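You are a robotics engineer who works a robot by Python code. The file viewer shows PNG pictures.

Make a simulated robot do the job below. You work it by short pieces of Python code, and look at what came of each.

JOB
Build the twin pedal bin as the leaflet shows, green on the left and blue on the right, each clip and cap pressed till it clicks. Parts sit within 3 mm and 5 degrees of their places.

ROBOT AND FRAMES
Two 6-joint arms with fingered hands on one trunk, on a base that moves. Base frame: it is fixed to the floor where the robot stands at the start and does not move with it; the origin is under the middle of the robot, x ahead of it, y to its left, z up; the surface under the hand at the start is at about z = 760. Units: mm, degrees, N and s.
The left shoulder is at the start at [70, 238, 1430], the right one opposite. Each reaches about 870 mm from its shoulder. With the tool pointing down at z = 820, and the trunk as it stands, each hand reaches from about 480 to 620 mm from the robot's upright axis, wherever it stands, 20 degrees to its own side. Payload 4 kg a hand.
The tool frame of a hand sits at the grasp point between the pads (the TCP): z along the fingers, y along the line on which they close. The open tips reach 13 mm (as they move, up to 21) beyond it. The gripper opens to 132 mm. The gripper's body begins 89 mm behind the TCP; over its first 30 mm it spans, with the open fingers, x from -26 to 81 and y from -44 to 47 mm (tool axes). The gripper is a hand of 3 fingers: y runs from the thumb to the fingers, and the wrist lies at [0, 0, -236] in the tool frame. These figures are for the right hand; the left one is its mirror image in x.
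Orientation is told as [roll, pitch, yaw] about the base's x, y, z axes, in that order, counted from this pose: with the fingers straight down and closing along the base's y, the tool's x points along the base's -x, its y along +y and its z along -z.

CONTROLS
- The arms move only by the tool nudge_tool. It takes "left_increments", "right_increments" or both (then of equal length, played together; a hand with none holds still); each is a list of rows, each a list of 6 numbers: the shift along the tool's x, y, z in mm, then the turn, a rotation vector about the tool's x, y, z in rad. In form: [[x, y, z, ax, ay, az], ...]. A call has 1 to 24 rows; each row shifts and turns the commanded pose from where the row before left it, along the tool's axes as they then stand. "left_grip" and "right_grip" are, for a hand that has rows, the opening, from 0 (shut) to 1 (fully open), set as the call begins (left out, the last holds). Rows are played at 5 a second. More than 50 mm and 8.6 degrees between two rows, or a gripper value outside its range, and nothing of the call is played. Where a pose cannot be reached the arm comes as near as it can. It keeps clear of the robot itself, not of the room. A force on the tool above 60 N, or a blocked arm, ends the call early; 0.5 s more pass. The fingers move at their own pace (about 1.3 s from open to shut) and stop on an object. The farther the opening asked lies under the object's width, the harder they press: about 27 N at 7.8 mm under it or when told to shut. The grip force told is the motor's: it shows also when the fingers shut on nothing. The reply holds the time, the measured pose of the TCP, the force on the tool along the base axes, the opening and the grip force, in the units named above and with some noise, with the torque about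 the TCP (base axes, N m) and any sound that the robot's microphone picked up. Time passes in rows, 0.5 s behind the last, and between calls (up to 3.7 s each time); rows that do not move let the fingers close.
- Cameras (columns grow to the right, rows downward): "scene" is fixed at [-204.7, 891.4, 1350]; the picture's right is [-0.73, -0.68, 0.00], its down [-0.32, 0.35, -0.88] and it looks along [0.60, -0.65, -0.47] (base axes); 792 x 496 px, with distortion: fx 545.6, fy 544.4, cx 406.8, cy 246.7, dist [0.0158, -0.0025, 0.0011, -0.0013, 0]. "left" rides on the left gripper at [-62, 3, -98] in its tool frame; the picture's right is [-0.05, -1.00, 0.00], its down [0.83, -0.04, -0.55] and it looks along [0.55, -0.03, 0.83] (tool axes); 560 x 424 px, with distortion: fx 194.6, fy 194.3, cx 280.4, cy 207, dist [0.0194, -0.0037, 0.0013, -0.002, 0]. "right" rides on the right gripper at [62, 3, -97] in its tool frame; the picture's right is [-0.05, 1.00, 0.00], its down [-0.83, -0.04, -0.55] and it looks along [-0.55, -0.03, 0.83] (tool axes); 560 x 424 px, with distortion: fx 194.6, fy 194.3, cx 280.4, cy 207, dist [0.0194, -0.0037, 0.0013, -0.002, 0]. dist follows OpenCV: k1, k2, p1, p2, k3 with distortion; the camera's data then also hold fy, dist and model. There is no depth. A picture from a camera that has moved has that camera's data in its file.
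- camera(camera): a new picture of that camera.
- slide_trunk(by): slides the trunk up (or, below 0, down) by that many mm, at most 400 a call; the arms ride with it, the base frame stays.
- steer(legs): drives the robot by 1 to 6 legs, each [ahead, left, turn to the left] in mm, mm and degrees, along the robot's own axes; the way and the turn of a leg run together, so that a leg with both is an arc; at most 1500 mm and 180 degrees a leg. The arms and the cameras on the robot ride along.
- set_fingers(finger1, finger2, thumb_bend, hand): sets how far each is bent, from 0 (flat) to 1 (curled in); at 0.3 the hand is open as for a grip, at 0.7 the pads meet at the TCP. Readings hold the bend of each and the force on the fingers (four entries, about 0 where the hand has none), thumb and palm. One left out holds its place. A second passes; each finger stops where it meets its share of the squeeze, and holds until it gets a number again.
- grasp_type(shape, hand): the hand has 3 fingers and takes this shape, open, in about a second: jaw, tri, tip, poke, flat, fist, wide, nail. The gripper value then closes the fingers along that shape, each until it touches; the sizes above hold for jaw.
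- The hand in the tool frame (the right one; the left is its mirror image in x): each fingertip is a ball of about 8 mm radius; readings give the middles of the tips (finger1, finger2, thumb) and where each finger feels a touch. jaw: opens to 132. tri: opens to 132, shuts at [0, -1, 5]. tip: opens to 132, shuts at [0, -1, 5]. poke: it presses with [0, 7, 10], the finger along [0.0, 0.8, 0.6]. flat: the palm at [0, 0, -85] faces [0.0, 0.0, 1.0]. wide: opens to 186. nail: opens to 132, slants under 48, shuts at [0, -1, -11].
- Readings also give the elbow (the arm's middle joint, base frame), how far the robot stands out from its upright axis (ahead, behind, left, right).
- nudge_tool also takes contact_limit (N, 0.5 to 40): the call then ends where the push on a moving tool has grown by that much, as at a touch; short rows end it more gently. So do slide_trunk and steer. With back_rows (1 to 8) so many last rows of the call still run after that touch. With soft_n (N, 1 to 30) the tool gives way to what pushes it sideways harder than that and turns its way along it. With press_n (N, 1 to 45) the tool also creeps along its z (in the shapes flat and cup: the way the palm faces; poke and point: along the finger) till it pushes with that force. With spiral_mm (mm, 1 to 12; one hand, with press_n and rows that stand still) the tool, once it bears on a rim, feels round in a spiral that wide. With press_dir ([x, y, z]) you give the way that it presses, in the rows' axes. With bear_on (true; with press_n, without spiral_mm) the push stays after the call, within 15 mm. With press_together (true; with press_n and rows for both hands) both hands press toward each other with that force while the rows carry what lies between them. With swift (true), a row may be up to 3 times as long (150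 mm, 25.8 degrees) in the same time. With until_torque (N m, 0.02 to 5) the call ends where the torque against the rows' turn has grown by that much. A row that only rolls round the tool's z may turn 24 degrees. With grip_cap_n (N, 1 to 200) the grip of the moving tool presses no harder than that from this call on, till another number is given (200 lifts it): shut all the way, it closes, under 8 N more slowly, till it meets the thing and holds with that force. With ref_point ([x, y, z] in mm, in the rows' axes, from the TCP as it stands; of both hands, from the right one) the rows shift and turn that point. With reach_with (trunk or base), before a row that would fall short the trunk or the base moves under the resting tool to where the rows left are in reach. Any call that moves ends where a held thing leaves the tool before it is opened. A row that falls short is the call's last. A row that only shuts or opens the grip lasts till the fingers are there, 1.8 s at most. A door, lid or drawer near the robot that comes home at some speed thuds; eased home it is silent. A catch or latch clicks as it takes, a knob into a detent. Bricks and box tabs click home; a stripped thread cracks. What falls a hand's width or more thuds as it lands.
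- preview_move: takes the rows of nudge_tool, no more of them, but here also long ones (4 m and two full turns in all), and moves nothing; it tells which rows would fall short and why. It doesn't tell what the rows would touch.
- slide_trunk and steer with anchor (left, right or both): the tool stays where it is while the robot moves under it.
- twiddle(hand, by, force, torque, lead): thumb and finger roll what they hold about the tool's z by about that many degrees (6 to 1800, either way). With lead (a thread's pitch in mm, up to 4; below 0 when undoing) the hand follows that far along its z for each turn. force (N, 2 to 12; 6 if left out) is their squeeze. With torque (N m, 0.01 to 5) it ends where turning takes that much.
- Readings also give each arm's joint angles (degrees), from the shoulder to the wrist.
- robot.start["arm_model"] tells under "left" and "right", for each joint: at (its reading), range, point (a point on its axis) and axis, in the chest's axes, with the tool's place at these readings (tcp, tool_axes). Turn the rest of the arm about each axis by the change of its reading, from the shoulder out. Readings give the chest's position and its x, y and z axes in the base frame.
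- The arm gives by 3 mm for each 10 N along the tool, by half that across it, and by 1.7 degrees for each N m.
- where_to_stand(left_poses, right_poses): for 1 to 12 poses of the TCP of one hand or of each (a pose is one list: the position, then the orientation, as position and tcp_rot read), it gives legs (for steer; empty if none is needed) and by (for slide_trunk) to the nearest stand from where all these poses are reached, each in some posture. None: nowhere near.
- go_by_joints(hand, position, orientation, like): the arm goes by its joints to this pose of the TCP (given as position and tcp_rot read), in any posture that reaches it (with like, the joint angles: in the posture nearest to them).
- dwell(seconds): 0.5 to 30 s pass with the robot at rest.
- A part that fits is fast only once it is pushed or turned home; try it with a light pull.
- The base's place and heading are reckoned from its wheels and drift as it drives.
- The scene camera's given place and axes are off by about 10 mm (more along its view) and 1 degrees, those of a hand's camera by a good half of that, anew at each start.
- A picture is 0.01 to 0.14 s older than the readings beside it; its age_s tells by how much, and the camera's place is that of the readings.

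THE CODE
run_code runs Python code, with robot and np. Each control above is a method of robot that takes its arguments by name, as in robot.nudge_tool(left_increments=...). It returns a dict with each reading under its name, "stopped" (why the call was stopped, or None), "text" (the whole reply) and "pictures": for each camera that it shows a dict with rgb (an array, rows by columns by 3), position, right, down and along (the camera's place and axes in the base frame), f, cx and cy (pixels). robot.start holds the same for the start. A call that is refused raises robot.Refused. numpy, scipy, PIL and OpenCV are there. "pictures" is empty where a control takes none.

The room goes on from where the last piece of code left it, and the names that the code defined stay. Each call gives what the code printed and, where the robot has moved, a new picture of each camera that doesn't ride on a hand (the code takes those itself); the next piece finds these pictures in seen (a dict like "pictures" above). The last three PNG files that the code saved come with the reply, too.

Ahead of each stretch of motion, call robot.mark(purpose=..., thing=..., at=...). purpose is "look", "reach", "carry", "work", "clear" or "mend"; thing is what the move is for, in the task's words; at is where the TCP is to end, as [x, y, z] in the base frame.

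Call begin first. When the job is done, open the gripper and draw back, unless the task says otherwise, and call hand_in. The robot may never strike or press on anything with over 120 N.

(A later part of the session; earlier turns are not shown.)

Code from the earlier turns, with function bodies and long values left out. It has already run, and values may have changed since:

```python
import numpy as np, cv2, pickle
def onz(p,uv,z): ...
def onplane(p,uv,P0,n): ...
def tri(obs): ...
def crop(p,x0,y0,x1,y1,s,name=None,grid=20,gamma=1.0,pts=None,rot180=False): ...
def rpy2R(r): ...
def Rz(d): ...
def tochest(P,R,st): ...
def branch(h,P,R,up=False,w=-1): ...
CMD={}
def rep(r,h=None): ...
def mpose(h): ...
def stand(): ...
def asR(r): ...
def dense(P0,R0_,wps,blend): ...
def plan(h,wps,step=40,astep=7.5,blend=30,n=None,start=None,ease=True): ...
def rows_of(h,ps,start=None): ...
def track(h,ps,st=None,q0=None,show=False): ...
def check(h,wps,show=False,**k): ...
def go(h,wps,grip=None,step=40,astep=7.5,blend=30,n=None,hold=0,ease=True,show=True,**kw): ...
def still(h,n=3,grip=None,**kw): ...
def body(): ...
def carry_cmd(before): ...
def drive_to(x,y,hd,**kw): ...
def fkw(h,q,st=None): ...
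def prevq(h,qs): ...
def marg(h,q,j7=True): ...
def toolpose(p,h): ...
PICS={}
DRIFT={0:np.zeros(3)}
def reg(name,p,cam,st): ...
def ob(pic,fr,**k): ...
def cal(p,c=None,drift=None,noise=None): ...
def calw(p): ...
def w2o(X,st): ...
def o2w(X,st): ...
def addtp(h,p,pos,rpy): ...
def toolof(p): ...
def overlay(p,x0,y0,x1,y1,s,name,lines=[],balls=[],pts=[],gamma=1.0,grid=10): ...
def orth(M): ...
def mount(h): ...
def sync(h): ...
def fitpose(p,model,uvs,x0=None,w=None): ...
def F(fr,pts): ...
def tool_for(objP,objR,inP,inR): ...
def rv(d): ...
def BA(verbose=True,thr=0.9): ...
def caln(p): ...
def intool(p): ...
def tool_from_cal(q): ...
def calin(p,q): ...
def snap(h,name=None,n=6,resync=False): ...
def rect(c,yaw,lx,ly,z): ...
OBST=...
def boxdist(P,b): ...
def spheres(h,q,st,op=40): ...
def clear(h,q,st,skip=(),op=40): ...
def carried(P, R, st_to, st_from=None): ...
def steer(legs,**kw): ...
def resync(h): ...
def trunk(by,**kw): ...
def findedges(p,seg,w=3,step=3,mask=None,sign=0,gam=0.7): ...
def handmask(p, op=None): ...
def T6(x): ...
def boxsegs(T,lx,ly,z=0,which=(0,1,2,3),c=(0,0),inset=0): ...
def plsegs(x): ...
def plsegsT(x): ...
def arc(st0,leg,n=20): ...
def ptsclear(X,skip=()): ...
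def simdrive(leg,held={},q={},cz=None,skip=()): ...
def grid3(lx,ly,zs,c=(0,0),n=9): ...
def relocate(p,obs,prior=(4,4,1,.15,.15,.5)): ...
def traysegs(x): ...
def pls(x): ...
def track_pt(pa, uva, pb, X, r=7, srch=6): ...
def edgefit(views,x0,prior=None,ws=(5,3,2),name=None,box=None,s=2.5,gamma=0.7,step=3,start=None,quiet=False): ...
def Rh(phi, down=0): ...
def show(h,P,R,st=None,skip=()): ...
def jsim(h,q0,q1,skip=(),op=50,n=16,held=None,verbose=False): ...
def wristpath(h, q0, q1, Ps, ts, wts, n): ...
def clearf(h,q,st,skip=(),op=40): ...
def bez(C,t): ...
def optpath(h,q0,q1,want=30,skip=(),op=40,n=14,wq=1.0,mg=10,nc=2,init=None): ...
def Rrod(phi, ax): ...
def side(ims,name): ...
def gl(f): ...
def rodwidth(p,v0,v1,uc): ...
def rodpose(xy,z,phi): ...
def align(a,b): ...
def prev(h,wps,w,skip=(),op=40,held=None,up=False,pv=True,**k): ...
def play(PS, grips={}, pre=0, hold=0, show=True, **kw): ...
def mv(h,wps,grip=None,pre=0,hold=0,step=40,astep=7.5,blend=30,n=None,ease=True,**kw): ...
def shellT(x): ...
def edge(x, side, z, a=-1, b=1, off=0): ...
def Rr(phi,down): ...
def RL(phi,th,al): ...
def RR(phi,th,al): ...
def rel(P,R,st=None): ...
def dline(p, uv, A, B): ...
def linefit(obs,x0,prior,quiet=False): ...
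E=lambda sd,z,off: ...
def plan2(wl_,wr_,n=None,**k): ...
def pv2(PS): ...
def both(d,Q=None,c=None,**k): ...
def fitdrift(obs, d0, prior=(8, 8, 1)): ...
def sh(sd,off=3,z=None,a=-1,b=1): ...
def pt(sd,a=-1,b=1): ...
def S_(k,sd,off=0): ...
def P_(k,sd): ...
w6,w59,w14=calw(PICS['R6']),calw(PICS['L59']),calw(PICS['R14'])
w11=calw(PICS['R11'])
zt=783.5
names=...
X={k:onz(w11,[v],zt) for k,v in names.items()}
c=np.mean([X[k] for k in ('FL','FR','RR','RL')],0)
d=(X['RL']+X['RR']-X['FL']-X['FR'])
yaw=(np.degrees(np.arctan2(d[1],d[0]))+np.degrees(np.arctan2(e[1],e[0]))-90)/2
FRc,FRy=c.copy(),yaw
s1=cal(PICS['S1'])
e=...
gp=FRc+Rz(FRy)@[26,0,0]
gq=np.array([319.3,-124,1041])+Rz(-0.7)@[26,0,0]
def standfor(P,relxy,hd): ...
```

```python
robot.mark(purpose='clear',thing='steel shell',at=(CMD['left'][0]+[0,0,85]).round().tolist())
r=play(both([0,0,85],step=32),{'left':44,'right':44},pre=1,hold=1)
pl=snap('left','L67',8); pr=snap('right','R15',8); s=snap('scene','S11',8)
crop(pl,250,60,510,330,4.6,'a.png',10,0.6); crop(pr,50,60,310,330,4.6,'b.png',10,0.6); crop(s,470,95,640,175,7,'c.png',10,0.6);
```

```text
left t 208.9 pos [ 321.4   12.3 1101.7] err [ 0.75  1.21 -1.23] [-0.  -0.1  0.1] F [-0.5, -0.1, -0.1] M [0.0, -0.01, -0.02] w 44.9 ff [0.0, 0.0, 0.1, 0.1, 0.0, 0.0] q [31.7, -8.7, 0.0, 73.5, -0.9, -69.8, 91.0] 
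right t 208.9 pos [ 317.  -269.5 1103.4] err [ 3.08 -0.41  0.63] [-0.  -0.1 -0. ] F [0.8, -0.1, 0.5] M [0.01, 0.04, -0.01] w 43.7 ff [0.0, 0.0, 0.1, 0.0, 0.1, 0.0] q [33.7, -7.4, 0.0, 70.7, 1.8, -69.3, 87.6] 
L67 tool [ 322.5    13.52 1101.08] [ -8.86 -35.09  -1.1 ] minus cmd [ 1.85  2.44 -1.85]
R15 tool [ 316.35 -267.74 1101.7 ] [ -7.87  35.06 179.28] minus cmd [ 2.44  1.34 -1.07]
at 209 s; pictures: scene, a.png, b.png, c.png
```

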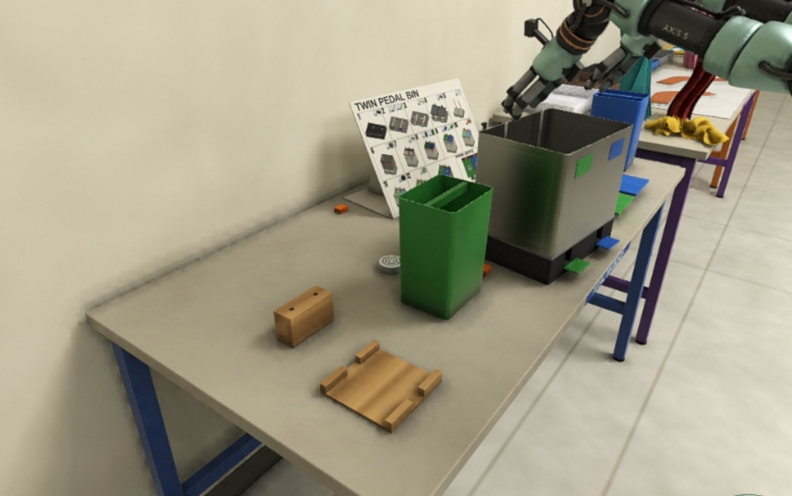

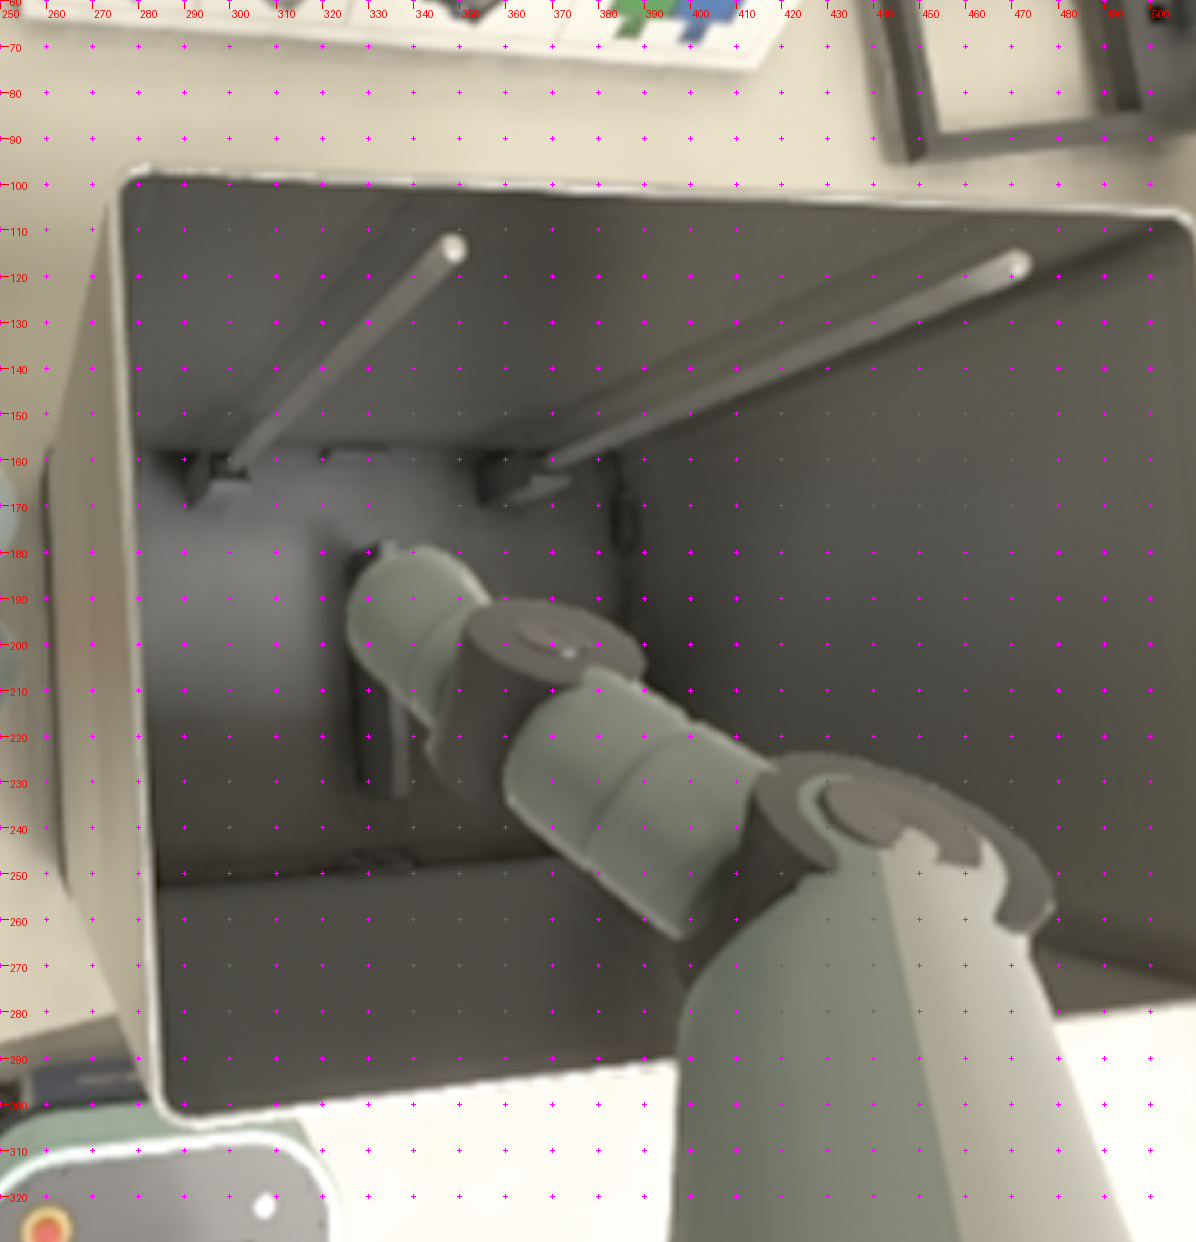

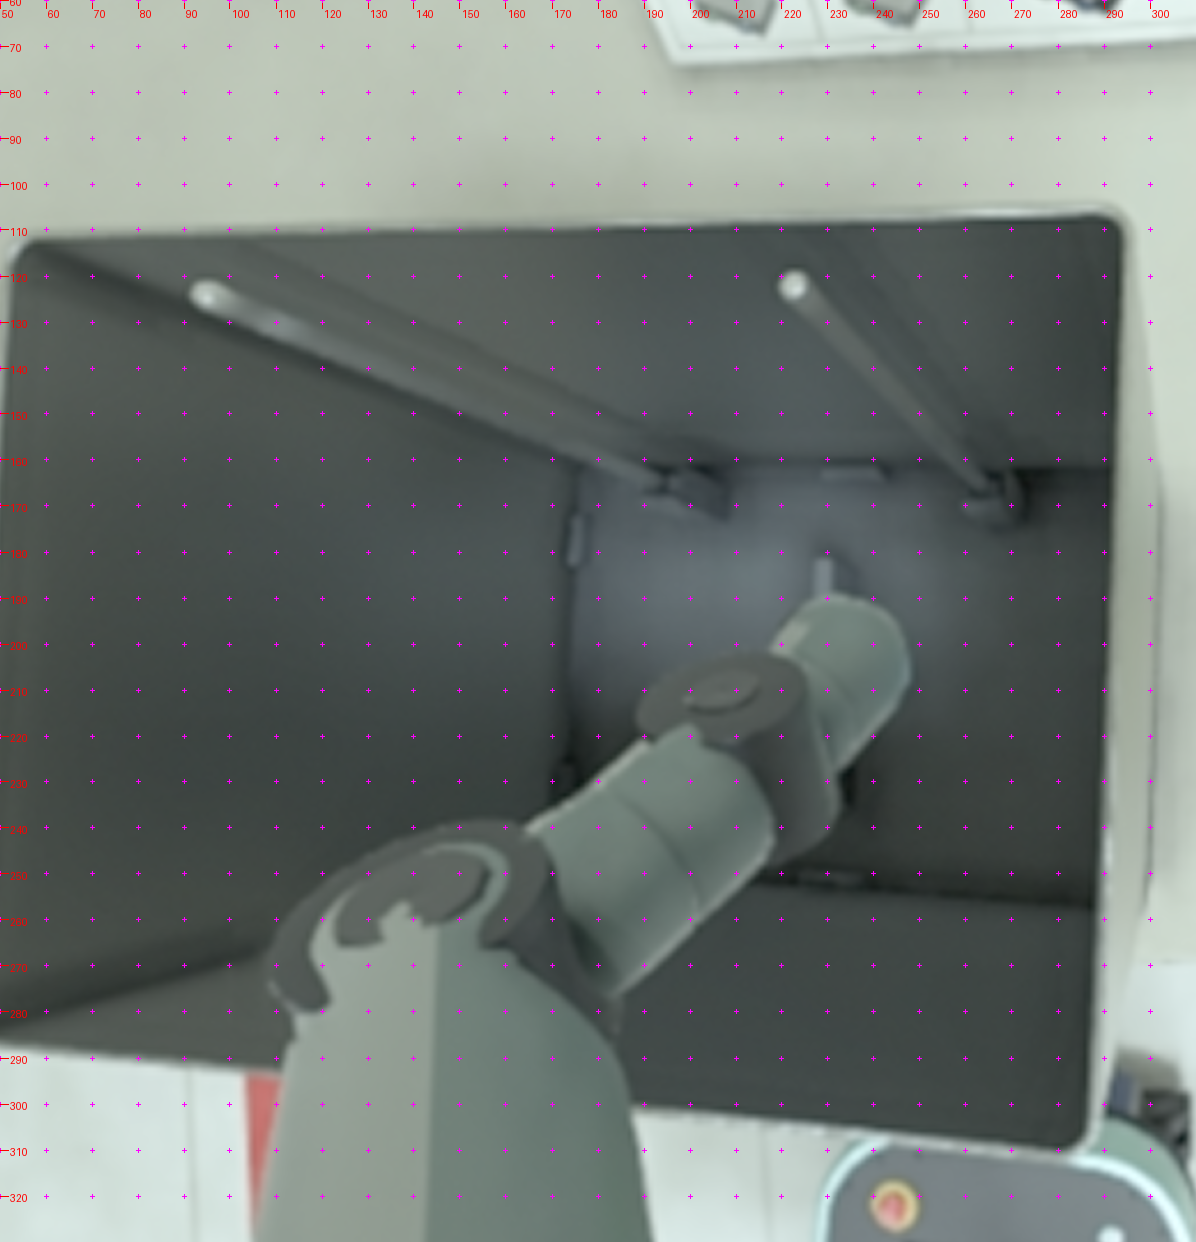

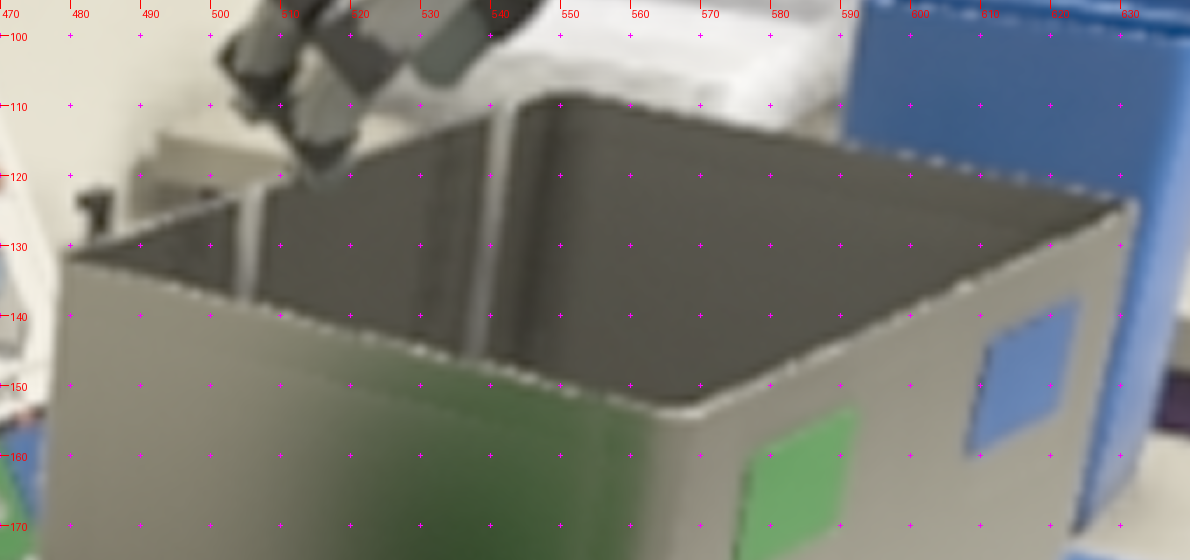

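```python
ql,qr=cal(pl),cal(pr)
# x: pose in left frame(3), pose in right frame(3), ztop, lx, ly (inner), rodL(3), rodR(3), guideL(2), guideR(2), dz right
def S2(k,sd,z=None): return lambda x:edge(np.r_[x[3*k:3*k+3],x[7],x[8]],sd,(x[6] if z is None else z)+k*x[19])
def Pt2(k,i,z=None): return lambda x:shellT(x[3*k:3*k+3])([x[i],x[i+1],(x[i+2] if z is None else z)+k*x[19]])
obs=[(ql,S2(0,'B'),[(290,98.3),(400,102.5),(495,106.3)]),(ql,S2(0,'L'),[(276.5,110),(280,200),(285,290)]),(ql,S2(0,'F'),[(295,302.3),(390,291),(490,280.2)]),
 (ql,S2(0,'B',823),[(335,157.5)]),(ql,S2(0,'F',823),[(290,252.5),(360,247.3)]),(ql,S2(0,'R',823),[(387,195)]),
 (qr,S2(1,'B'),[(70,111.7),(180,109.3),(280,106.7)]),(qr,S2(1,'R'),[(293.7,120),(291,210),(286.5,298)]),(qr,S2(1,'F'),[(55,287.5),(100,292),(200,301),(275,308.5)]),(qr,S2(1,'L'),[(51.5,125)]),
 (qr,S2(1,'B',823),[(215,160.8),(285,162)]),(qr,S2(1,'F',823),[(245,253.5),(285,257)]),(qr,S2(1,'L',823),[(173,200)]),
 (ql,Pt2(0,9),[(348.7,113.7)]),(ql,Pt2(0,12),[(471.5,117.3)]),(qr,Pt2(1,9),[(94.3,123.7)]),(qr,Pt2(1,12),[(222.5,121.8)]),
 (ql,Pt2(0,15,866),[(300,162)]),(ql,Pt2(0,17,866),[(369.5,161.3)]),(qr,Pt2(1,15,866),[(193.5,165.3)]),(qr,Pt2(1,17,866),[(264.5,166.5)])]
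x=linefit(obs,[321,-128,-1.2,321,-128,-1.2,1035,194,274,77,70,1041,77,-70,1041,75,70,75,-70,0],[10,10,3,10,10,3,4,4,4,10,10,5,10,10,5,10,10,10,10,1.5])
print('rodL',x[9:12],'rodR',x[12:15],'guides',x[15:19]); print('world',o2w(np.r_[(x[:2]+x[3:5])/2,0],6),(x[2]+x[5])/2+DRIFT[6][2])
```

```text
fit [ 320.57 -129.42   -1.29  319.74 -129.32   -1.   1032.4   194.22  274.6    78.79   69.23 1042.31   78.77  -70.02 1041.82   77.66   70.28   77.28  -70.38
    1.48] +- [0.21 0.43 0.11 0.21 0.44 0.12 0.58 0.56 0.75 0.48 0.53 0.61 0.5  0.5  0.58 0.7  0.75 0.74 0.79 0.5 ] res [-0.4, 0.2, 0.1, 0.4, -0.5, 0.3, 0.3, 0.1, -0.6, 0.2, 0.3, -0.2, -0.2, 0.6, 0.0, -0.6, -0.1, 0.7, -0.4, -0.8, -0.8, 0.2, 0.8, 0.1, 0.4, -0.4, 0.6, -0.0, -1.9, -0.0, -0.2, -0.0, 0.1, 0.0, 0.2, -0.0, -0.1, 0.1, -0.0, 0.3, 0.3, -0.1, 0.1, -0.3, -0.3]
rodL [  78.79   69.23 1042.31] rodR [  78.77  -70.02 1041.82] guides [ 77.66  70.28  77.28 -70.38]
world [ 316.85 -127.28    0.  ] -0.5742048365221453
at 209 s; pictures: none, as the robot has not moved
```

```python
BIN=np.array([316.9,-127.3]); BINy=-0.6
OBST['bin']=((316.9,-127.3),-0.6,202,282,760,1035)
crop(PICS['S11'],390,165,500,235,11,'a.png',10,0.6); crop(pl,0,100,240,300,5,'b.png',20,0.6); crop(PICS['R6'],320,0,470,130,7,'c.png',10,0.6);
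```

```text
at 209 s; pictures: a.png, b.png, c.png
```

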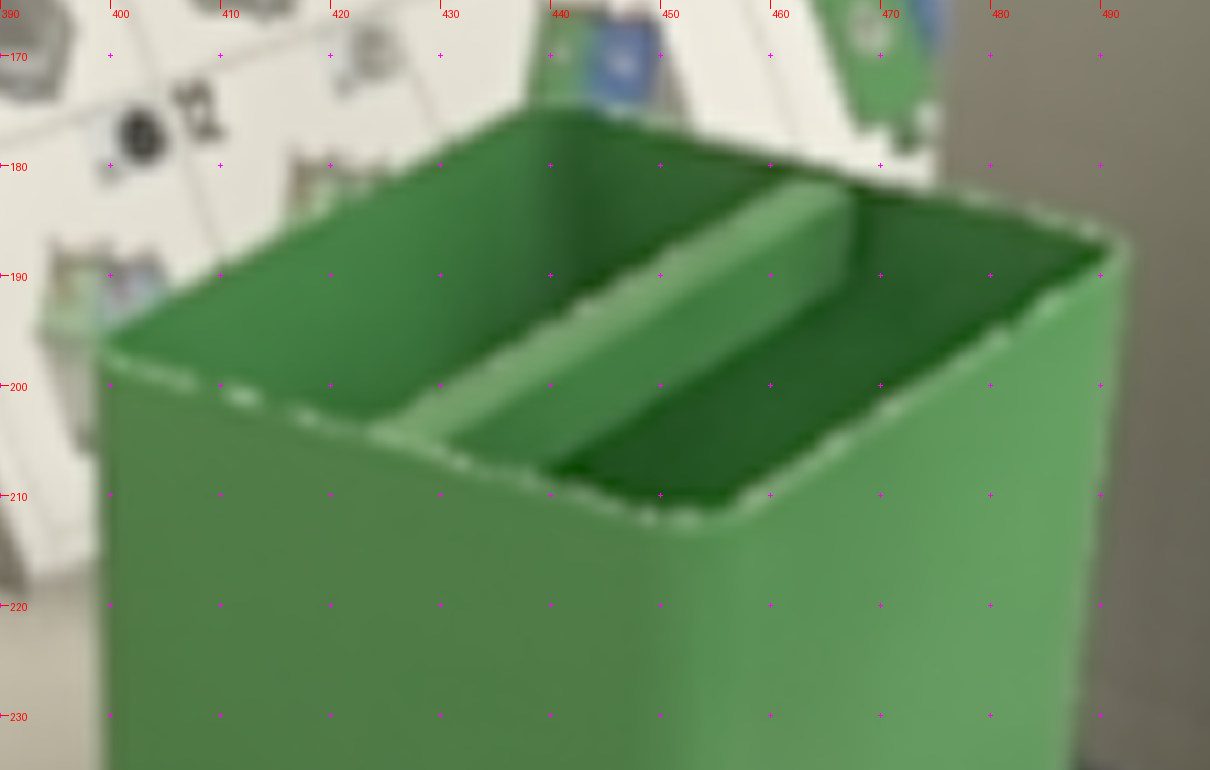

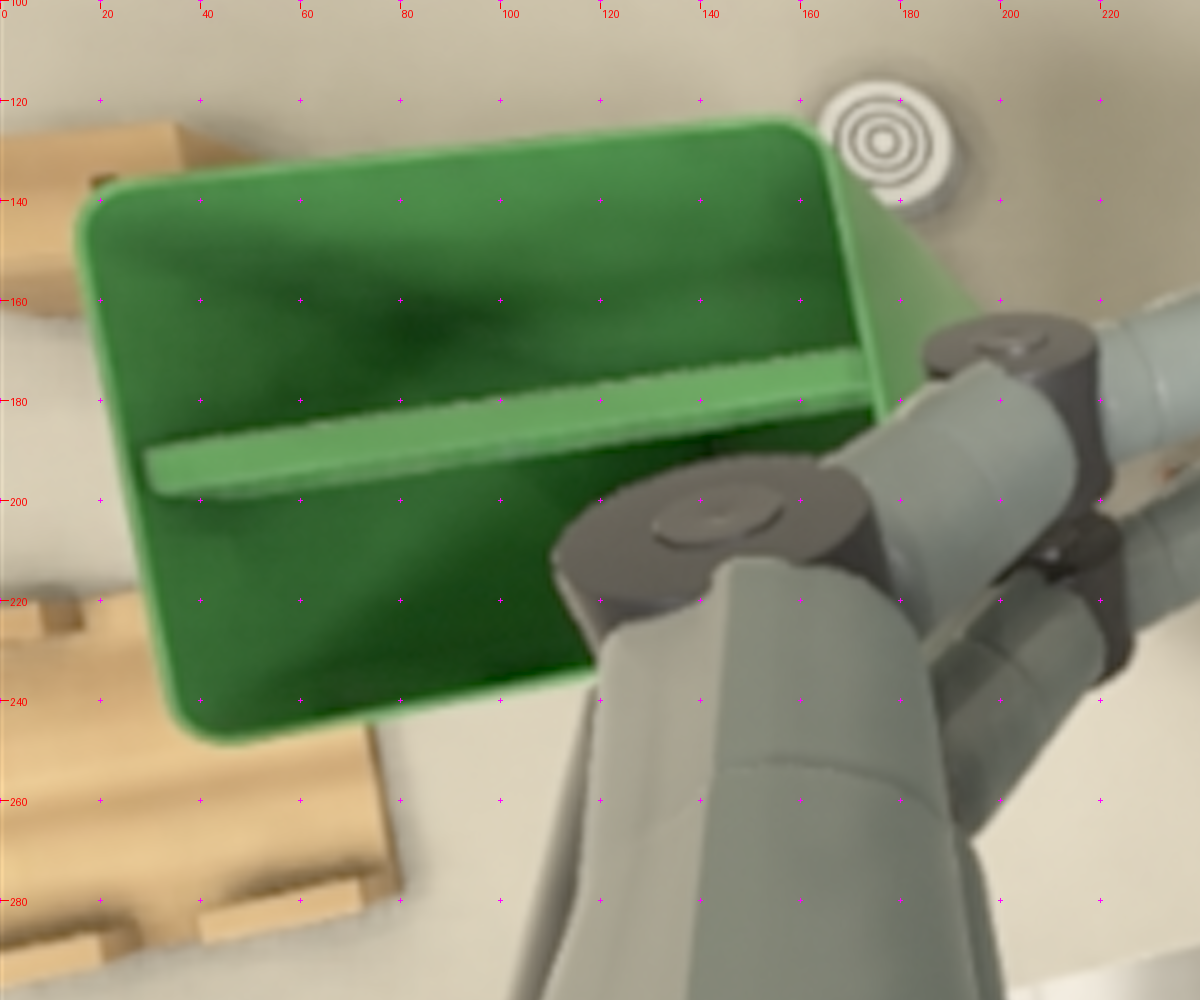

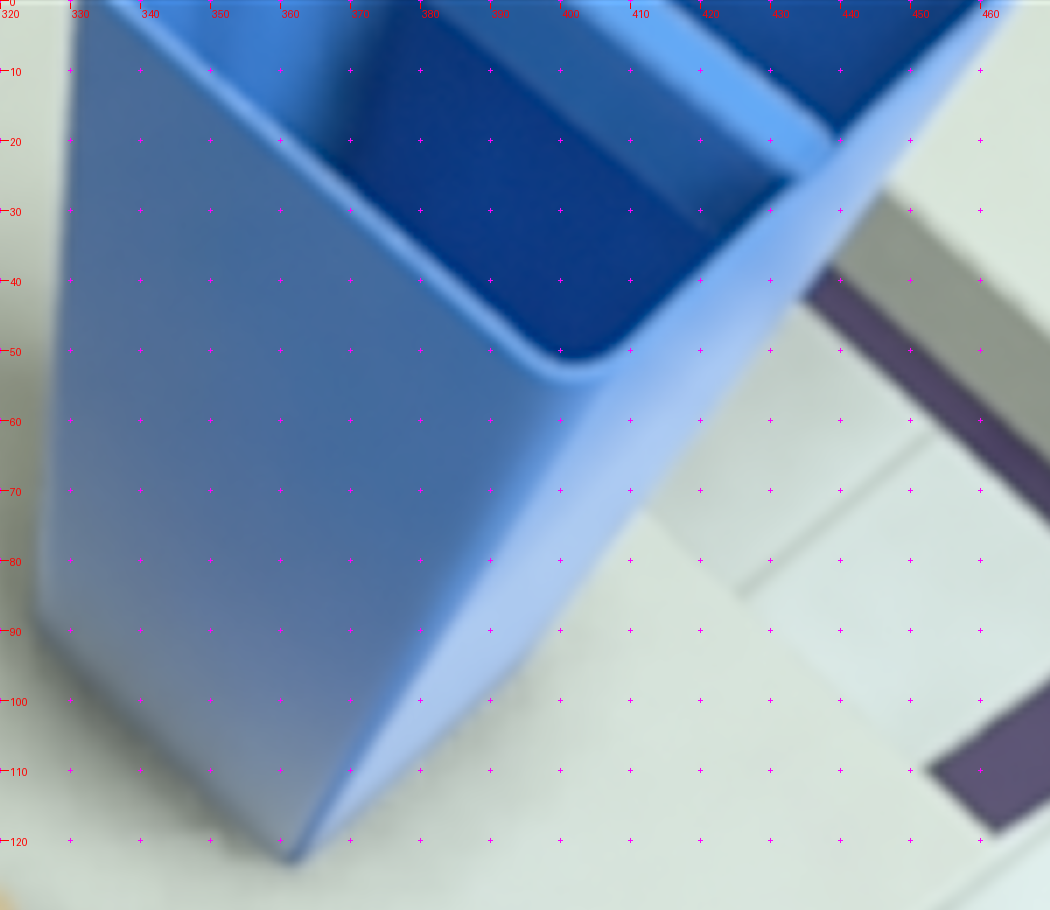

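```python
w67=calw(pl); s11=cal(PICS['S11']); w7=calw(PICS['R7']); w60=calw(PICS['L60'])
T_=lambda sd,off=1.2:(lambda x:edge(x,sd,x[5],off=off))
B_=lambda sd:(lambda x:edge(np.r_[x[:3],x[6:8]],sd,760))
obs=[(w67,T_('B'),[(40,135.3),(140,125)]),(w67,T_('L'),[(18,160),(32,232)]),(w67,T_('R'),[(166,135),(175,180)]),(w67,T_('F'),[(60,246.5),(115,236)]),
 (s11,T_('B'),[(405,193),(435,176.7)]),(s11,T_('R'),[(450,177),(485,184.8)]),(s11,T_('F'),[(461,209),(487,191.5)]),(s11,T_('L'),[(405,199),(445,210.5)])]
crop(PICS['S11'],390,270,500,330,10,'a.png',10,0.6); crop(PICS['R7'],180,295,300,424,8,'b.png',10,0.6)
gb=linefit(obs,[362,182,6.5,115,133,976],[10,10,5,10,10,10])
X1=onz(w67,[(30,189.7),(171,169.5),(33,198),(173,177.5)],gb[5]-3); print((X1-[gb[0],gb[1],0])@Rz(gb[2]))
n=Rz(gb[2])[:,0]; print(onplane(s11,[(445,196),(445,204)],np.r_[gb[:2],0]-5*n,n), onplane(s11,[(466,183.7),(466,190.5)],np.r_[gb[:2],0]-5*n,n))
```

```text
fit [349.38 190.16   7.54 117.58 141.22 975.63] +- [0.29 0.3  0.28 0.56 0.52 0.36] res [-0.0, 0.1, 0.3, -0.3, 0.1, 0.0, -0.3, -0.3, -0.4, -0.0, -0.8, 0.0, 0.8, 1.2, -0.1, -0.1]
[[  4.85  67.02 972.63]
 [  4.99 -66.53 972.63]
 [ -3.98  65.94 972.63]
 [ -4.41 -66.95 972.63]]
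[[342.29 205.61 974.71]
 [342.47 204.31 959.3 ]] [[351.85 133.41 974.37]
 [352.08 131.66 960.53]]
at 209 s; pictures: a.png, b.png
```

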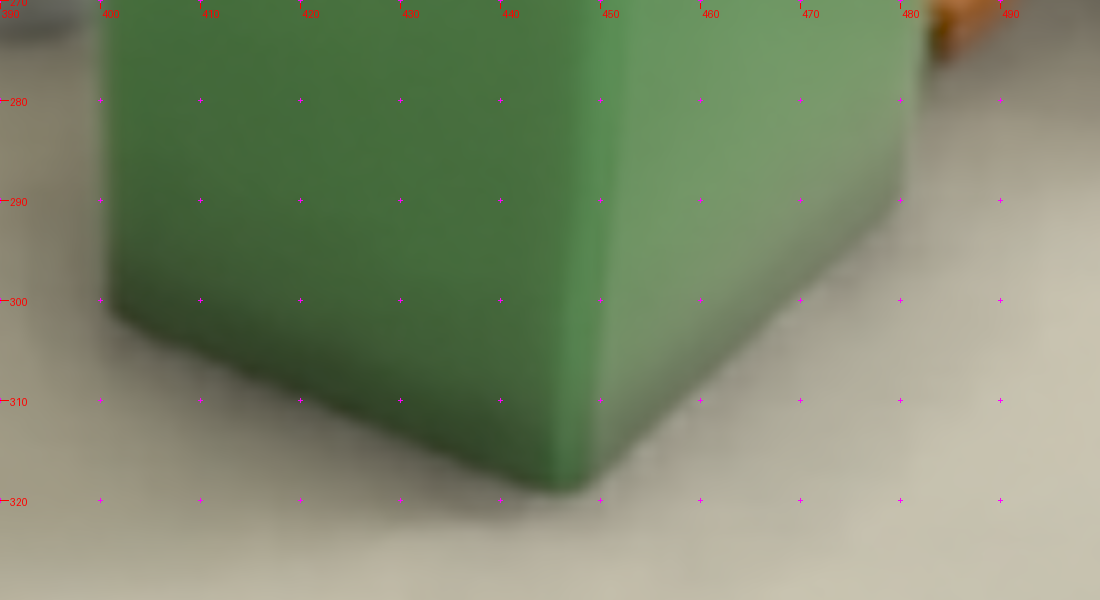

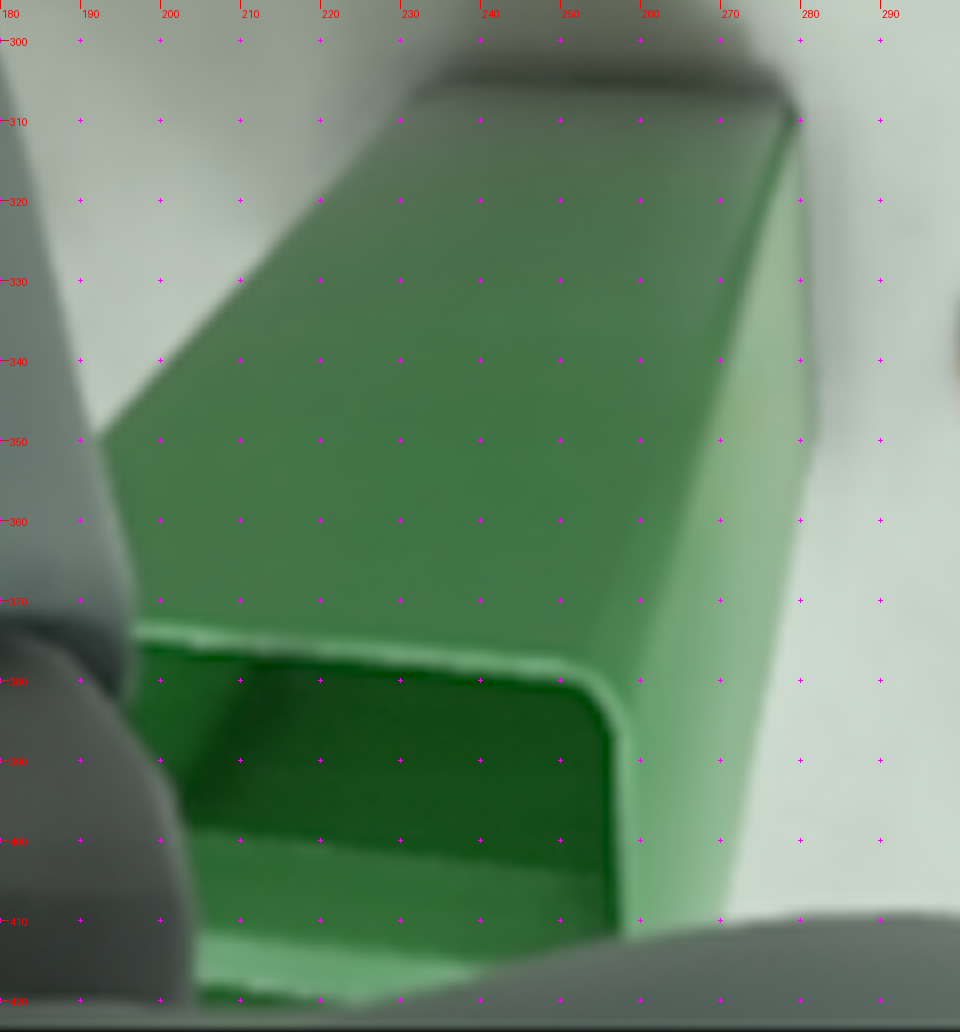

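```python
OBST['gbucket']=((349.4,190.2),7.5,120,143,760,977)
oL=np.r_[BIN,0]+Rz(BINy)@[-17.3,68,0]; oR=np.r_[BIN,0]+Rz(BINy)@[-17.3,-68,0]; print(oL,oR)
def srch(h,poses,hds,xs,ys,cz=1493,up=False,w=-1,n=8,ok=None):
    res=[]
    for hd in hds:
        for x in xs:
            for y in ys:
                if ok and not ok(x,y,hd): continue
                m=99
                for P,R in poses:
                    m=min(m,marg(h,branch(h,*tochest(P,R,(x,y,hd,cz)),up,w)))
                    if m<0: break
                res.append((round(m,1),x,y,hd))
    res.sort(reverse=True); print([tuple(map(float,r_)) for r_ in res[:n]]); return res
for th in (68,75):
    poses=[(np.array([349.4,190.2,1268]),Rh(-50,th)),(np.r_[oL[:2],1268],Rh(-0.6,th)),(np.array([349.4,190.2,966]),Rh(-82.5,th)),(np.array([349.4,190.2,1150]),Rh(-82.5,th)),(np.r_[oL[:2],1029],Rh(-0.6,th))]
    res=srch('left',poses,range(-50,31,10),range(-450,0,40),range(-500,200,40))
```

```text
[300.31 -59.12   0.  ] [ 298.89 -195.12    0.  ]
[(8.8, -410.0, 180.0, -40.0), (5.0, -370.0, 140.0, -30.0), (4.7, -410.0, 140.0, -40.0), (4.3, -370.0, 100.0, -30.0), (4.0, -370.0, 180.0, -40.0), (3.4, -370.0, 180.0, -30.0), (1.3, -410.0, 100.0, -40.0), (0.9, -370.0, 60.0, -30.0)]
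[(4.7, -410.0, 180.0, -40.0), (1.8, -410.0, 140.0, -40.0), (0.5, -370.0, 180.0, -40.0), (0.2, -370.0, 100.0, -30.0), (-0.1, -50.0, -20.0, -10.0), (-0.1, -210.0, -100.0, -10.0), (-0.1, -250.0, -220.0, 10.0), (-0.1, -370.0, -140.0, 0.0)]
at 209 s; pictures: none, as the robot has not moved
```

```python
def rmap(h,R,z,up=False,w=-1,xs=range(250,800,50),ys=range(100,800,50),j7=False):
    sg=1 if h=='left' else -1
    print('z',z,'up',up,'  y:',' '.join('%3d'%y for y in ys))
    for x in xs:
        print('%16d'%x,'   ',' '.join(('%3d'%m if m>0 else '  .') for m in [marg(h,branch(h,*tochest(np.array([x,sg*y,z]),R,(0,0,0,1493)),up,w),j7) for y in ys]))
for z in (1268,1150,1030):
    rmap('left',Rh(0,90),z,False); rmap('left',Rh(0,90),z,True)
```

```text
z 1268 up False   y: 100 150 200 250 300 350 400 450 500 550 600 650 700 750
             250       .   .   .   .   .   .   .   .   .   .   .   .   .   .
             300       .   .   .   .   .   .   .   .   .   .   .   .   .   .
             350       .   .   .   .   .   1   .   .   .   .   .   .   .   .
             400       .   .   .   .   .   .   .  14   .   .   .   .   8   6
             450       .   .   .   .   .   .   .   .   .   .   .   0   2   .
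             500       .   .   .   .   .   .   .   .   .   .   .   0   5   .
             550       .   .   .   .   .   .   .   .   .   .   0   3   .   .
             600       .   .   .   .   .   .   .   .   .   3   .   .   .   .
             650       .   .   .   .   .   .   .   3   .   .   .   .   .   .
             700       .   .   6   7   3   .   .   .   .   .   .   .   .   .
             750       .   .   .   .   .   .   .   .   .   .   .   .   .   .
z 1268 up True   y: 100 150 200 250 300 350 400 450 500 550 600 650 700 750
             250       .   .   .   .   .   .   .   .   .   .   .   .   .   .
             300       .   .   .   .   .   .   .   .   .   .   .   .   .   .
             350       .   .   .   .   2   9   .   .   .   .   .   .   .   .
             400       .   .   .   .   .   9  23  29   .   .   .   .  37  22
             450       .   .   .   .   .   .   9  19  26  29  30  28  20   .
             500       .   .   .   .   .   .   .   6  12  15  17  15   .   .
             550       .   .   .   .   .   .   .   .   3   6   7   .   .   .
             600       .   .   .   .   .   .   .   .   .   .   .   .   .   .
             650       .   .   .   .   .   .   .   .   .   .   .   .   .   .
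             700       .   .   .   .   .   .   .   .   .   .   .   .   .   .
             750       .   .   .   .   .   .   .   .   .   .   .   .   .   .
z 1150 up False   y: 100 150 200 250 300 350 400 450 500 550 600 650 700 750
             250       .   .   .   .   .   .   .   .   .   .   .   .   .   .
             300       .   .   .   .   .   .   .   .   .   .   .   .   .   .
             350       .   .   .   .   .   7   .   .   .   .   .   .   .  28
             400       .   .   .   .   .   .   6  18  30  39  35  27  22  17
             450       .   .   .   .   .   .   .   4   9  12  14  15  17   .
             500       .   .   .   .   .   .   .   0   4   7  10  15   .   .
             550       .   .   .   .   .   .   .   1   5   9  14   .   .   .
             600       .   0   .   .   .   1   3   6  11  12   .   .   .   .
             650       8   8   7   7   8   9  13  10   .   .   .   .   .   .
             700       .   .   .   .   .   .   .   .   .   .   .   .   .   .
             750       .   .   .   .   .   .   .   .   .   .   .   .   .   .
z 1150 up True   y: 100 150 200 250 300 350 400 450 500 550 600 650 700 750
             250       .   .   .   .   .   .   .   .   .   .   .   .   .   .
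             300       .   .   .   .   1   .   .   .   .   .   .   .   .   .
             350       .   .   .   .   .  13   .   .   .   .   .   .   .  18
             400       .   .   .   .   .   4  19  32  38  45  39  28  14   .
             450       .   .   .   .   .   .   6  14  21  20  16   9   .   .
             500       .   .   .   .   .   .   .   4   9   9   4   .   .   .
             550       .   .   .   .   .   .   .   .   1   .   .   .   .   .
             600       .   .   .   .   .   .   .   .   .   .   .   .   .   .
             650       .   .   .   .   .   .   .   .   .   .   .   .   .   .
             700       .   .   .   .   .   .   .   .   .   .   .   .   .   .
             750       .   .   .   .   .   .   .   .   .   .   .   .   .   .
z 1030 up False   y: 100 150 200 250 300 350 400 450 500 550 600 650 700 750
             250       .   .   .   7   8  11   .   .   .   .   .   .   .  32
             300       .   .   .   4  10  18  22   .   .   .   .   .  39  25
             350       .   .   .   2   6  13  23  33  41  42  45  43  35  10
             400       .   .   .   2   4   9  15  22  27  30  32  32  21   .
             450       .   .   3   3   5   8  12  16  20  24  26  25   .   .
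             500       .   .   6   6   7   9  12  16  19  23  25   .   .   .
             550       .   .  11  10  11  13  15  18  22  19   .   .   .   .
             600       0   9  17  17  17  19  22  20   3   .   .   .   .   .
             650       .   8  13  14  11   3   .   .   .   .   .   .   .   .
             700       .   .   .   .   .   .   .   .   .   .   .   .   .   .
             750       .   .   .   .   .   .   .   .   .   .   .   .   .   .
z 1030 up True   y: 100 150 200 250 300 350 400 450 500 550 600 650 700 750
             250       .   .   .   .   .   1   .   .   .   .   .   .   .   .
             300       .   .   .   .   .   0   7   .   .   .   .   .   3   .
             350       .   .   .   .   .   0   3   6   9  10   7   0   .   .
             400       .   .   .   .   .   .   .   0   1   .   .   .   .   .
             450       .   .   .   .   .   .   .   .   .   .   .   .   .   .
             500       .   .   .   .   .   .   .   .   .   .   .   .   .   .
             550       .   .   .   .   .   .   .   .   .   .   .   .   .   .
             600       .   .   .   .   .   .   .   .   .   .   .   .   .   .
             650       .   .   .   .   .   .   .   .   .   .   .   .   .   .
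             700       .   .   .   .   .   .   .   .   .   .   .   .   .   .
             750       .   .   .   .   .   .   .   .   .   .   .   .   .   .
at 209 s; pictures: none, as the robot has not moved
```

```python
OBST['rodL']=((396.5,-59),0,8,8,780,1043); OBST['rodR']=((395,-198),0,8,8,780,1043)
for k in ('tubes','tray'): OBST.pop(k,None)
OBST['bbucket']=((448,-768),10,143,120,760,978); OBST['lids']=((345,-475),7,215,330,760,800)
hd=15; RELP=(580,-220); sP=standfor(gp,RELP,hd); print(sP)
Rp=rpy2R([0,0,FRy])
PL1=CMD['left'][0]+[0,0,140]
qL=branch('left',*tochest(PL1,CMD['left'][1],stand()),False,-1); print(qL,marg('left',qL))
for cz in (1493,1340): print('left',clear('left',qL,sP+(cz,),op=44))
for cz,z in [(1493,1090),(1340,937),(1340,850),(1340,777)]:
    qq=branch('right',*tochest(np.r_[gp[:2],z],Rp,sP+(cz,)),False,-1); print(cz,z,qq.round(0),round(marg('right',qq)),clear('right',qq,sP+(cz,),('frame','table'),op=44))
so=tuple(w2o([sP[0],sP[1],0],6)[:2])+(hd-DRIFT[6][2],); leg=drive_to(*so); print(so,leg)
qR=branch('right',*tochest(np.r_[gp[:2],1090],Rp,sP+(1493,)),False,-1)
simdrive(leg,q={'left':qL,'right':qR})
PR1,RR1=rel([*RELP,1090],rpy2R([0,0,FRy-hd]))
PS=plan2([(PL1,CMD['left'][1])],[((CMD['right'][0]+PR1)/2+[10,0,15],None),(PR1,RR1)],step=35) if 0 else plan2([(PL1,CMD['left'][1])],[(PR1,RR1)],step=35)
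for P,R in PS['right']:
    qq=branch('right',*tochest(P,R,stand()),False,-1); print(P.round(0),qq.round(0),round(marg('right',qq)),clear('right',qq,stand(),op=44))
pv2(PS)
```

```text
(np.float64(128.94630642801587), np.float64(-554.1381272959854), 15)
[ 41.79 -10.3    0.    82.65  -2.29 -89.3   92.31] 11.195540922050913
left (114, 'wall', 'cam')
left (17, 'bin', 'elbow')
1493 1090 [  34.   -2.    0.   76.   -2. -110.    9.] 5 (137, 'wall', 'knuckle')
1340 937 [  34.   -2.    0.   76.   -2. -110.    9.] 5 (35, 'bbucket', 'elbow')
1340 850 [ 32.  -2.   0.  64.  -2. -96.   9.] 19 (26, 'bbucket', 'elbow')
1340 777 [ 34.  -2.   0.  47.  -2. -81.   9.] 21 (34, 'posts', 'knuckle')
(np.float64(128.00126335134394), np.float64(-554.3326399394698), np.float64(14.428792727328537)) [477.70169109277197, -517.11893221443, 17.02879272732855]
{'left': (113, 'wall', 'cam'), 'right': (86, 'bin', 'dist')}
[ 308. -272. 1102.] [ 34.  -6.   0.  70.   4. -71.  84.] 15 (73, 'bin', 'dist')
[ 296. -278. 1101.] [ 34.  -5.   0.  71.   6. -75.  77.] 17 (72, 'bin', 'dist')
[ 284. -283. 1100.] [ 34.  -4.   0.  72.   8. -79.  71.] 19 (70, 'bin', 'dist')
[ 272. -289. 1099.] [ 34.  -3.   0.  73.   9. -83.  64.] 20 (68, 'bin', 'dist')
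[ 260. -295. 1098.] [ 35.  -2.   0.  73.  10. -87.  58.] 21 (66, 'bin', 'dist')
[ 248. -300. 1097.] [ 35.  -2.   0.  73.  10. -91.  51.] 21 (65, 'bin', 'dist')
[ 236. -306. 1096.] [ 35.  -1.   0.  73.   9. -94.  45.] 21 (66, 'bin', 'dist')
[ 225. -312. 1095.] [ 35.  -1.   0.  74.   8. -98.  39.] 17 (70, 'bin', 'dist')
[ 213. -317. 1094.] [  35.   -1.    0.   74.    7. -101.   32.] 14 (77, 'bin', 'dist')
[ 201. -323. 1093.] [  35.   -1.    0.   74.    5. -104.   26.] 11 (86, 'bin', 'dist')
[ 189. -328. 1092.] [  35.   -2.    0.   75.    2. -107.   19.] 8 (88, 'bin', 'dist')
[ 177. -334. 1091.] [  34.   -2.    0.   76.   -0. -109.   12.] 6 (87, 'bin', 'dist')
[ 171. -337. 1090.] [  34.   -2.    0.   76.   -2. -110.    9.] 5 (86, 'bin', 'dist')
13 every row is in reach
left fingertips at the last pose, as now bent (base frame): [[338.0, 39.0, 1241.0], [318.0, 40.0, 1227.0], [321.0, -20.0, 1242.0]]
right fingertips at the last pose, as now bent (base frame): [[205.0, -330.0, 1083.0], [200.0, -354.0, 1083.0], [143.0, -331.0, 1084.0]]
at 209 s; pictures: scene
```

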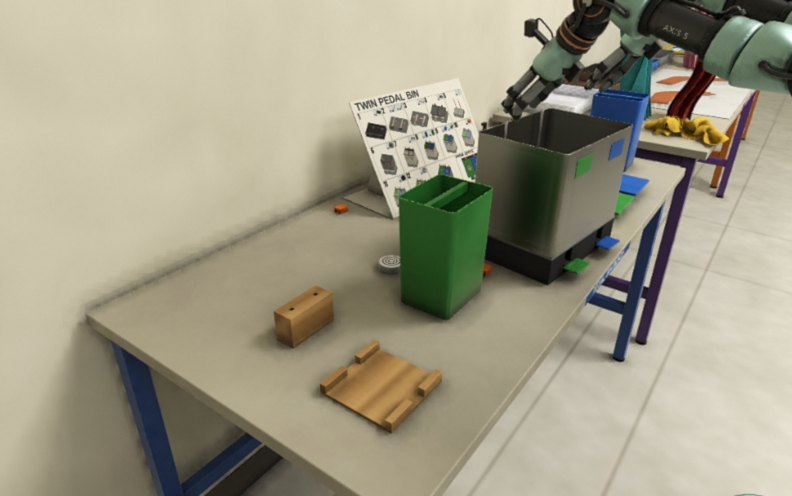

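```python
res=[]
for hd in (10,20,30,40):
  for rx,ry in [(560,-220),(540,-250),(500,-280),(480,-340),(440,-380),(520,-330)]:
    sP=standfor(gp,(rx,ry),hd)
    for cz in (1360,1390,1420):
        m=99;c=(999,)
        for z in (777,860):
            qq=branch('right',*tochest(np.r_[gp[:2],z],Rp,sP+(cz,)),False,-1)
            m=min(m,marg('right',qq))
            if qq is not None: c=min(c,clear('right',qq,sP+(cz,),('frame','table','posts'),op=44))
        if m<8: continue
        cl=clear('left',qL,sP+(cz,),op=44)
        res.append((min(c[0],cl[0]),round(m),hd,rx,ry,cz,np.round(sP[:2]).tolist(),c,cl))
for r_ in sorted(res,reverse=True)[:12]: print(r_)
```

```text
(82, 15, 40, 540, -250, 1420, [172.0, -772.0], (82, 'bbucket', 'elbow'), (153, 'leaf2', 'dist'))
(82, 15, 30, 540, -250, 1420, [153.0, -670.0], (82, 'bbucket', 'elbow'), (115, 'bin', 'elbow'))
(82, 15, 20, 540, -250, 1420, [153.0, -566.0], (82, 'bbucket', 'elbow'), (93, 'bin', 'elbow'))
(79, 21, 40, 520, -330, 1420, [136.0, -698.0], (79, 'bbucket', 'elbow'), (117, 'bin', 'elbow'))
(79, 21, 30, 520, -330, 1420, [131.0, -591.0], (79, 'bbucket', 'elbow'), (92, 'bin', 'elbow'))
(79, 21, 20, 520, -330, 1420, [145.0, -484.0], (79, 'bbucket', 'elbow'), (85, 'rodR', 'elbow'))
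(66, 25, 40, 480, -340, 1420, [160.0, -665.0], (66, 'bbucket', 'elbow'), (103, 'bin', 'elbow'))
(66, 25, 20, 480, -340, 1420, [179.0, -461.0], (66, 'bbucket', 'elbow'), (77, 'wall', 'cam'))
(65, 25, 30, 480, -340, 1420, [160.0, -562.0], (65, 'bbucket', 'fore'), (91, 'bin', 'elbow'))
(64, 26, 40, 440, -380, 1420, [165.0, -608.0], (64, 'bbucket', 'fore'), (91, 'bin', 'elbow'))
(64, 24, 40, 500, -280, 1420, [183.0, -723.0], (64, 'bbucket', 'elbow'), (131, 'bin', 'elbow'))
(64, 24, 30, 500, -280, 1420, [173.0, -624.0], (64, 'bbucket', 'elbow'), (98, 'bin', 'elbow'))
at 209 s; pictures: none, as the robot has not moved
```

```python
rmap('right',rpy2R([0,0,-110]),777,xs=range(380,580,30),ys=range(200,480,40),j7=True)
rmap('right',rpy2R([0,0,-110]),1000,xs=range(380,640,30),ys=range(200,480,40),j7=True)
rmap('right',rpy2R([0,0,-60]),1085,xs=range(440,700,30),ys=range(160,560,40),j7=True)
```

```text
z 777 up False   y: 200 240 280 320 360 400 440
             380       9  18  27  32  36  31  25
             410      10  18  27  31  28  22  14
             440      10  18  24  21  17   9   .
             470      11  12  10   6   .   .   .
             500       .   .   .   .   .   .   .
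             530       .   .   .   .   .   .   .
             560       .   .   .   .   .   .   .
z 1000 up False   y: 200 240 280 320 360 400 440
             380       .   7   8  11  15  20  25
             410       1   8   8  11  14  18  22
             440       3   8   9  11  13  16  20
             470       5  10  10  12  14  16  19
             500       6  11  12  13  15  17  19
             530      10  14  14  15  17  19  21
             560      14  17  17  18  19  21  24
             590      18  21  21  22  23  26  20
             620      19  23  23  21  16   8   .
z 1085 up False   y: 160 200 240 280 320 360 400 440 480 520
             440       .   .   .   .   .   1   6  10  14  18
             470       .   .   .   .   .   1   4   8  11  14
             500       .   .   .   .   .   1   4   7  10  13
             530       .   0   0   0   1   3   5   8  11  14
             560       3   3   3   3   4   6   8  10  13  16
             590       7   7   6   7   8   9  11  14  17  19
             620      12  11  11  11  12  14  16  19  12   .
             650      15  17  17  17  18  18  10   .   .   .
             680       .   0   2   .   .   .   .   .   .   .
at 209 s; pictures: none, as the robot has not moved
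```

```python
hd=35; RELP=(410,-420); sP=standfor(gp,RELP,hd); print(sP, 'leg rel',Rz(-hd)@(np.array([304,-841,0])-[sP[0],sP[1],0]))
print('left',clear('left',qL,sP+(1493,),op=44))
for z in (1085,1000,900,777):
    qq=branch('right',*tochest(np.r_[gp[:2],z],Rp,sP+(1493,)),False,-1); print(z,qq.round(0),round(marg('right',qq)),clear('right',qq,sP+(1493,),('frame','table'),op=44))
so=tuple(w2o([sP[0],sP[1],0],6)[:2])+(hd-DRIFT[6][2],); leg=drive_to(*so); print(so,leg)
qR=branch('right',*tochest(np.r_[gp[:2],1000],Rp,sP+(1493,)),False,-1)
PL1=CMD['left'][0]+[0,0,60]; qL=branch('left',*tochest(PL1,CMD['left'][1],stand()),False,-1)
simdrive(leg,q={'left':qL,'right':qR})
PR1,RR1=rel([*RELP,1000],rpy2R([0,0,FRy-hd]))
PS=plan2([(PL1,CMD['left'][1])],[(rel([620,-300,1085],np.eye(3))[0],None),(PR1,RR1)],step=40,blend=80) if 0 else plan2([(PL1,CMD['left'][1])],[(PR1,RR1)],step=40)
for P,R in PS['right']:
    qq=branch('right',*tochest(P,R,stand()),False,-1); print(P.round(0),qq.round(0),round(marg('right',qq)),clear('right',qq,stand(),op=44))
pv2(PS)
```

```text
(np.float64(169.36903417230394), np.float64(-507.64924322267063), 35) leg rel [ -80.92 -350.29    0.  ]
left (164, 'bin', 'elbow')
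1085 [   0.   46.    0.  108.   48. -103.   41.] 12 (137, 'wall', 'knuckle')
1000 [ -2.  36.   0.  98.  36. -95.  32.] 20 (130, 'leaf2', 'cam')
900 [  1.  27.   0.  80.  27. -82.  23.] 33 (80, 'posts', 'dist')
777 [ 14.  18.   0.  41.  21. -58.  12.] 19 (34, 'posts', 'knuckle')
(np.float64(168.88544312446913), np.float64(-508.24905170081684), np.float64(34.428792727328535)) [438.79808262161606, -566.7422748165366, 37.02879272732855]
{'left': (119, 'bin', 'dist'), 'right': (41, 'bbucket', 'dist')}
[ 299. -281. 1098.] [ 32.  -5.   0.  73.   4. -72.  84.] 16 (70, 'bin', 'dist')
[ 270. -305. 1089.] [ 29.  -2.   0.  78.   8. -77.  78.] 21 (60, 'bin', 'dist')
[ 241. -328. 1079.] [ 26.   2.   0.  82.  12. -82.  73.] 25 (55, 'bin', 'dist')
[ 211. -352. 1070.] [ 23.   6.   0.  86.  16. -86.  68.] 29 (65, 'bin', 'dist')
[ 182. -375. 1061.] [ 20.  10.   0.  88.  20. -89.  63.] 26 (91, 'bin', 'dist')
[ 153. -399. 1051.] [ 17.  14.   0.  91.  23. -92.  58.] 23 (126, 'bin', 'dist')
[ 124. -423. 1042.] [ 14.  18.   0.  93.  26. -94.  53.] 21 (163, 'bin', 'dist')
[  94. -446. 1033.] [ 11.  22.   0.  94.  29. -95.  49.] 20 (190, 'bin', 'cam')
[  65. -470. 1023.] [  8.  26.   0.  96.  32. -96.  44.] 19 (208, 'bin', 'cam')
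[  36. -494. 1014.] [  4.  30.   0.  97.  34. -96.  39.] 19 (230, 'bin', 'cam')
[   7. -517. 1005.] [  0.  34.   0.  97.  36. -95.  35.] 20 (255, 'bin', 'cam')
[  -8. -529. 1000.] [ -2.  36.   0.  98.  36. -95.  33.] 20 (268, 'bin', 'cam')
12 every row is in reach
left fingertips at the last pose, as now bent (base frame): [[338.0, 40.0, 1161.0], [318.0, 40.0, 1147.0], [321.0, -20.0, 1162.0]]
right fingertips at the last pose, as now bent (base frame): [[27.0, -534.0, 993.0], [15.0, -555.0, 992.0], [-32.0, -513.0, 993.0]]
at 209 s; pictures: scene
```

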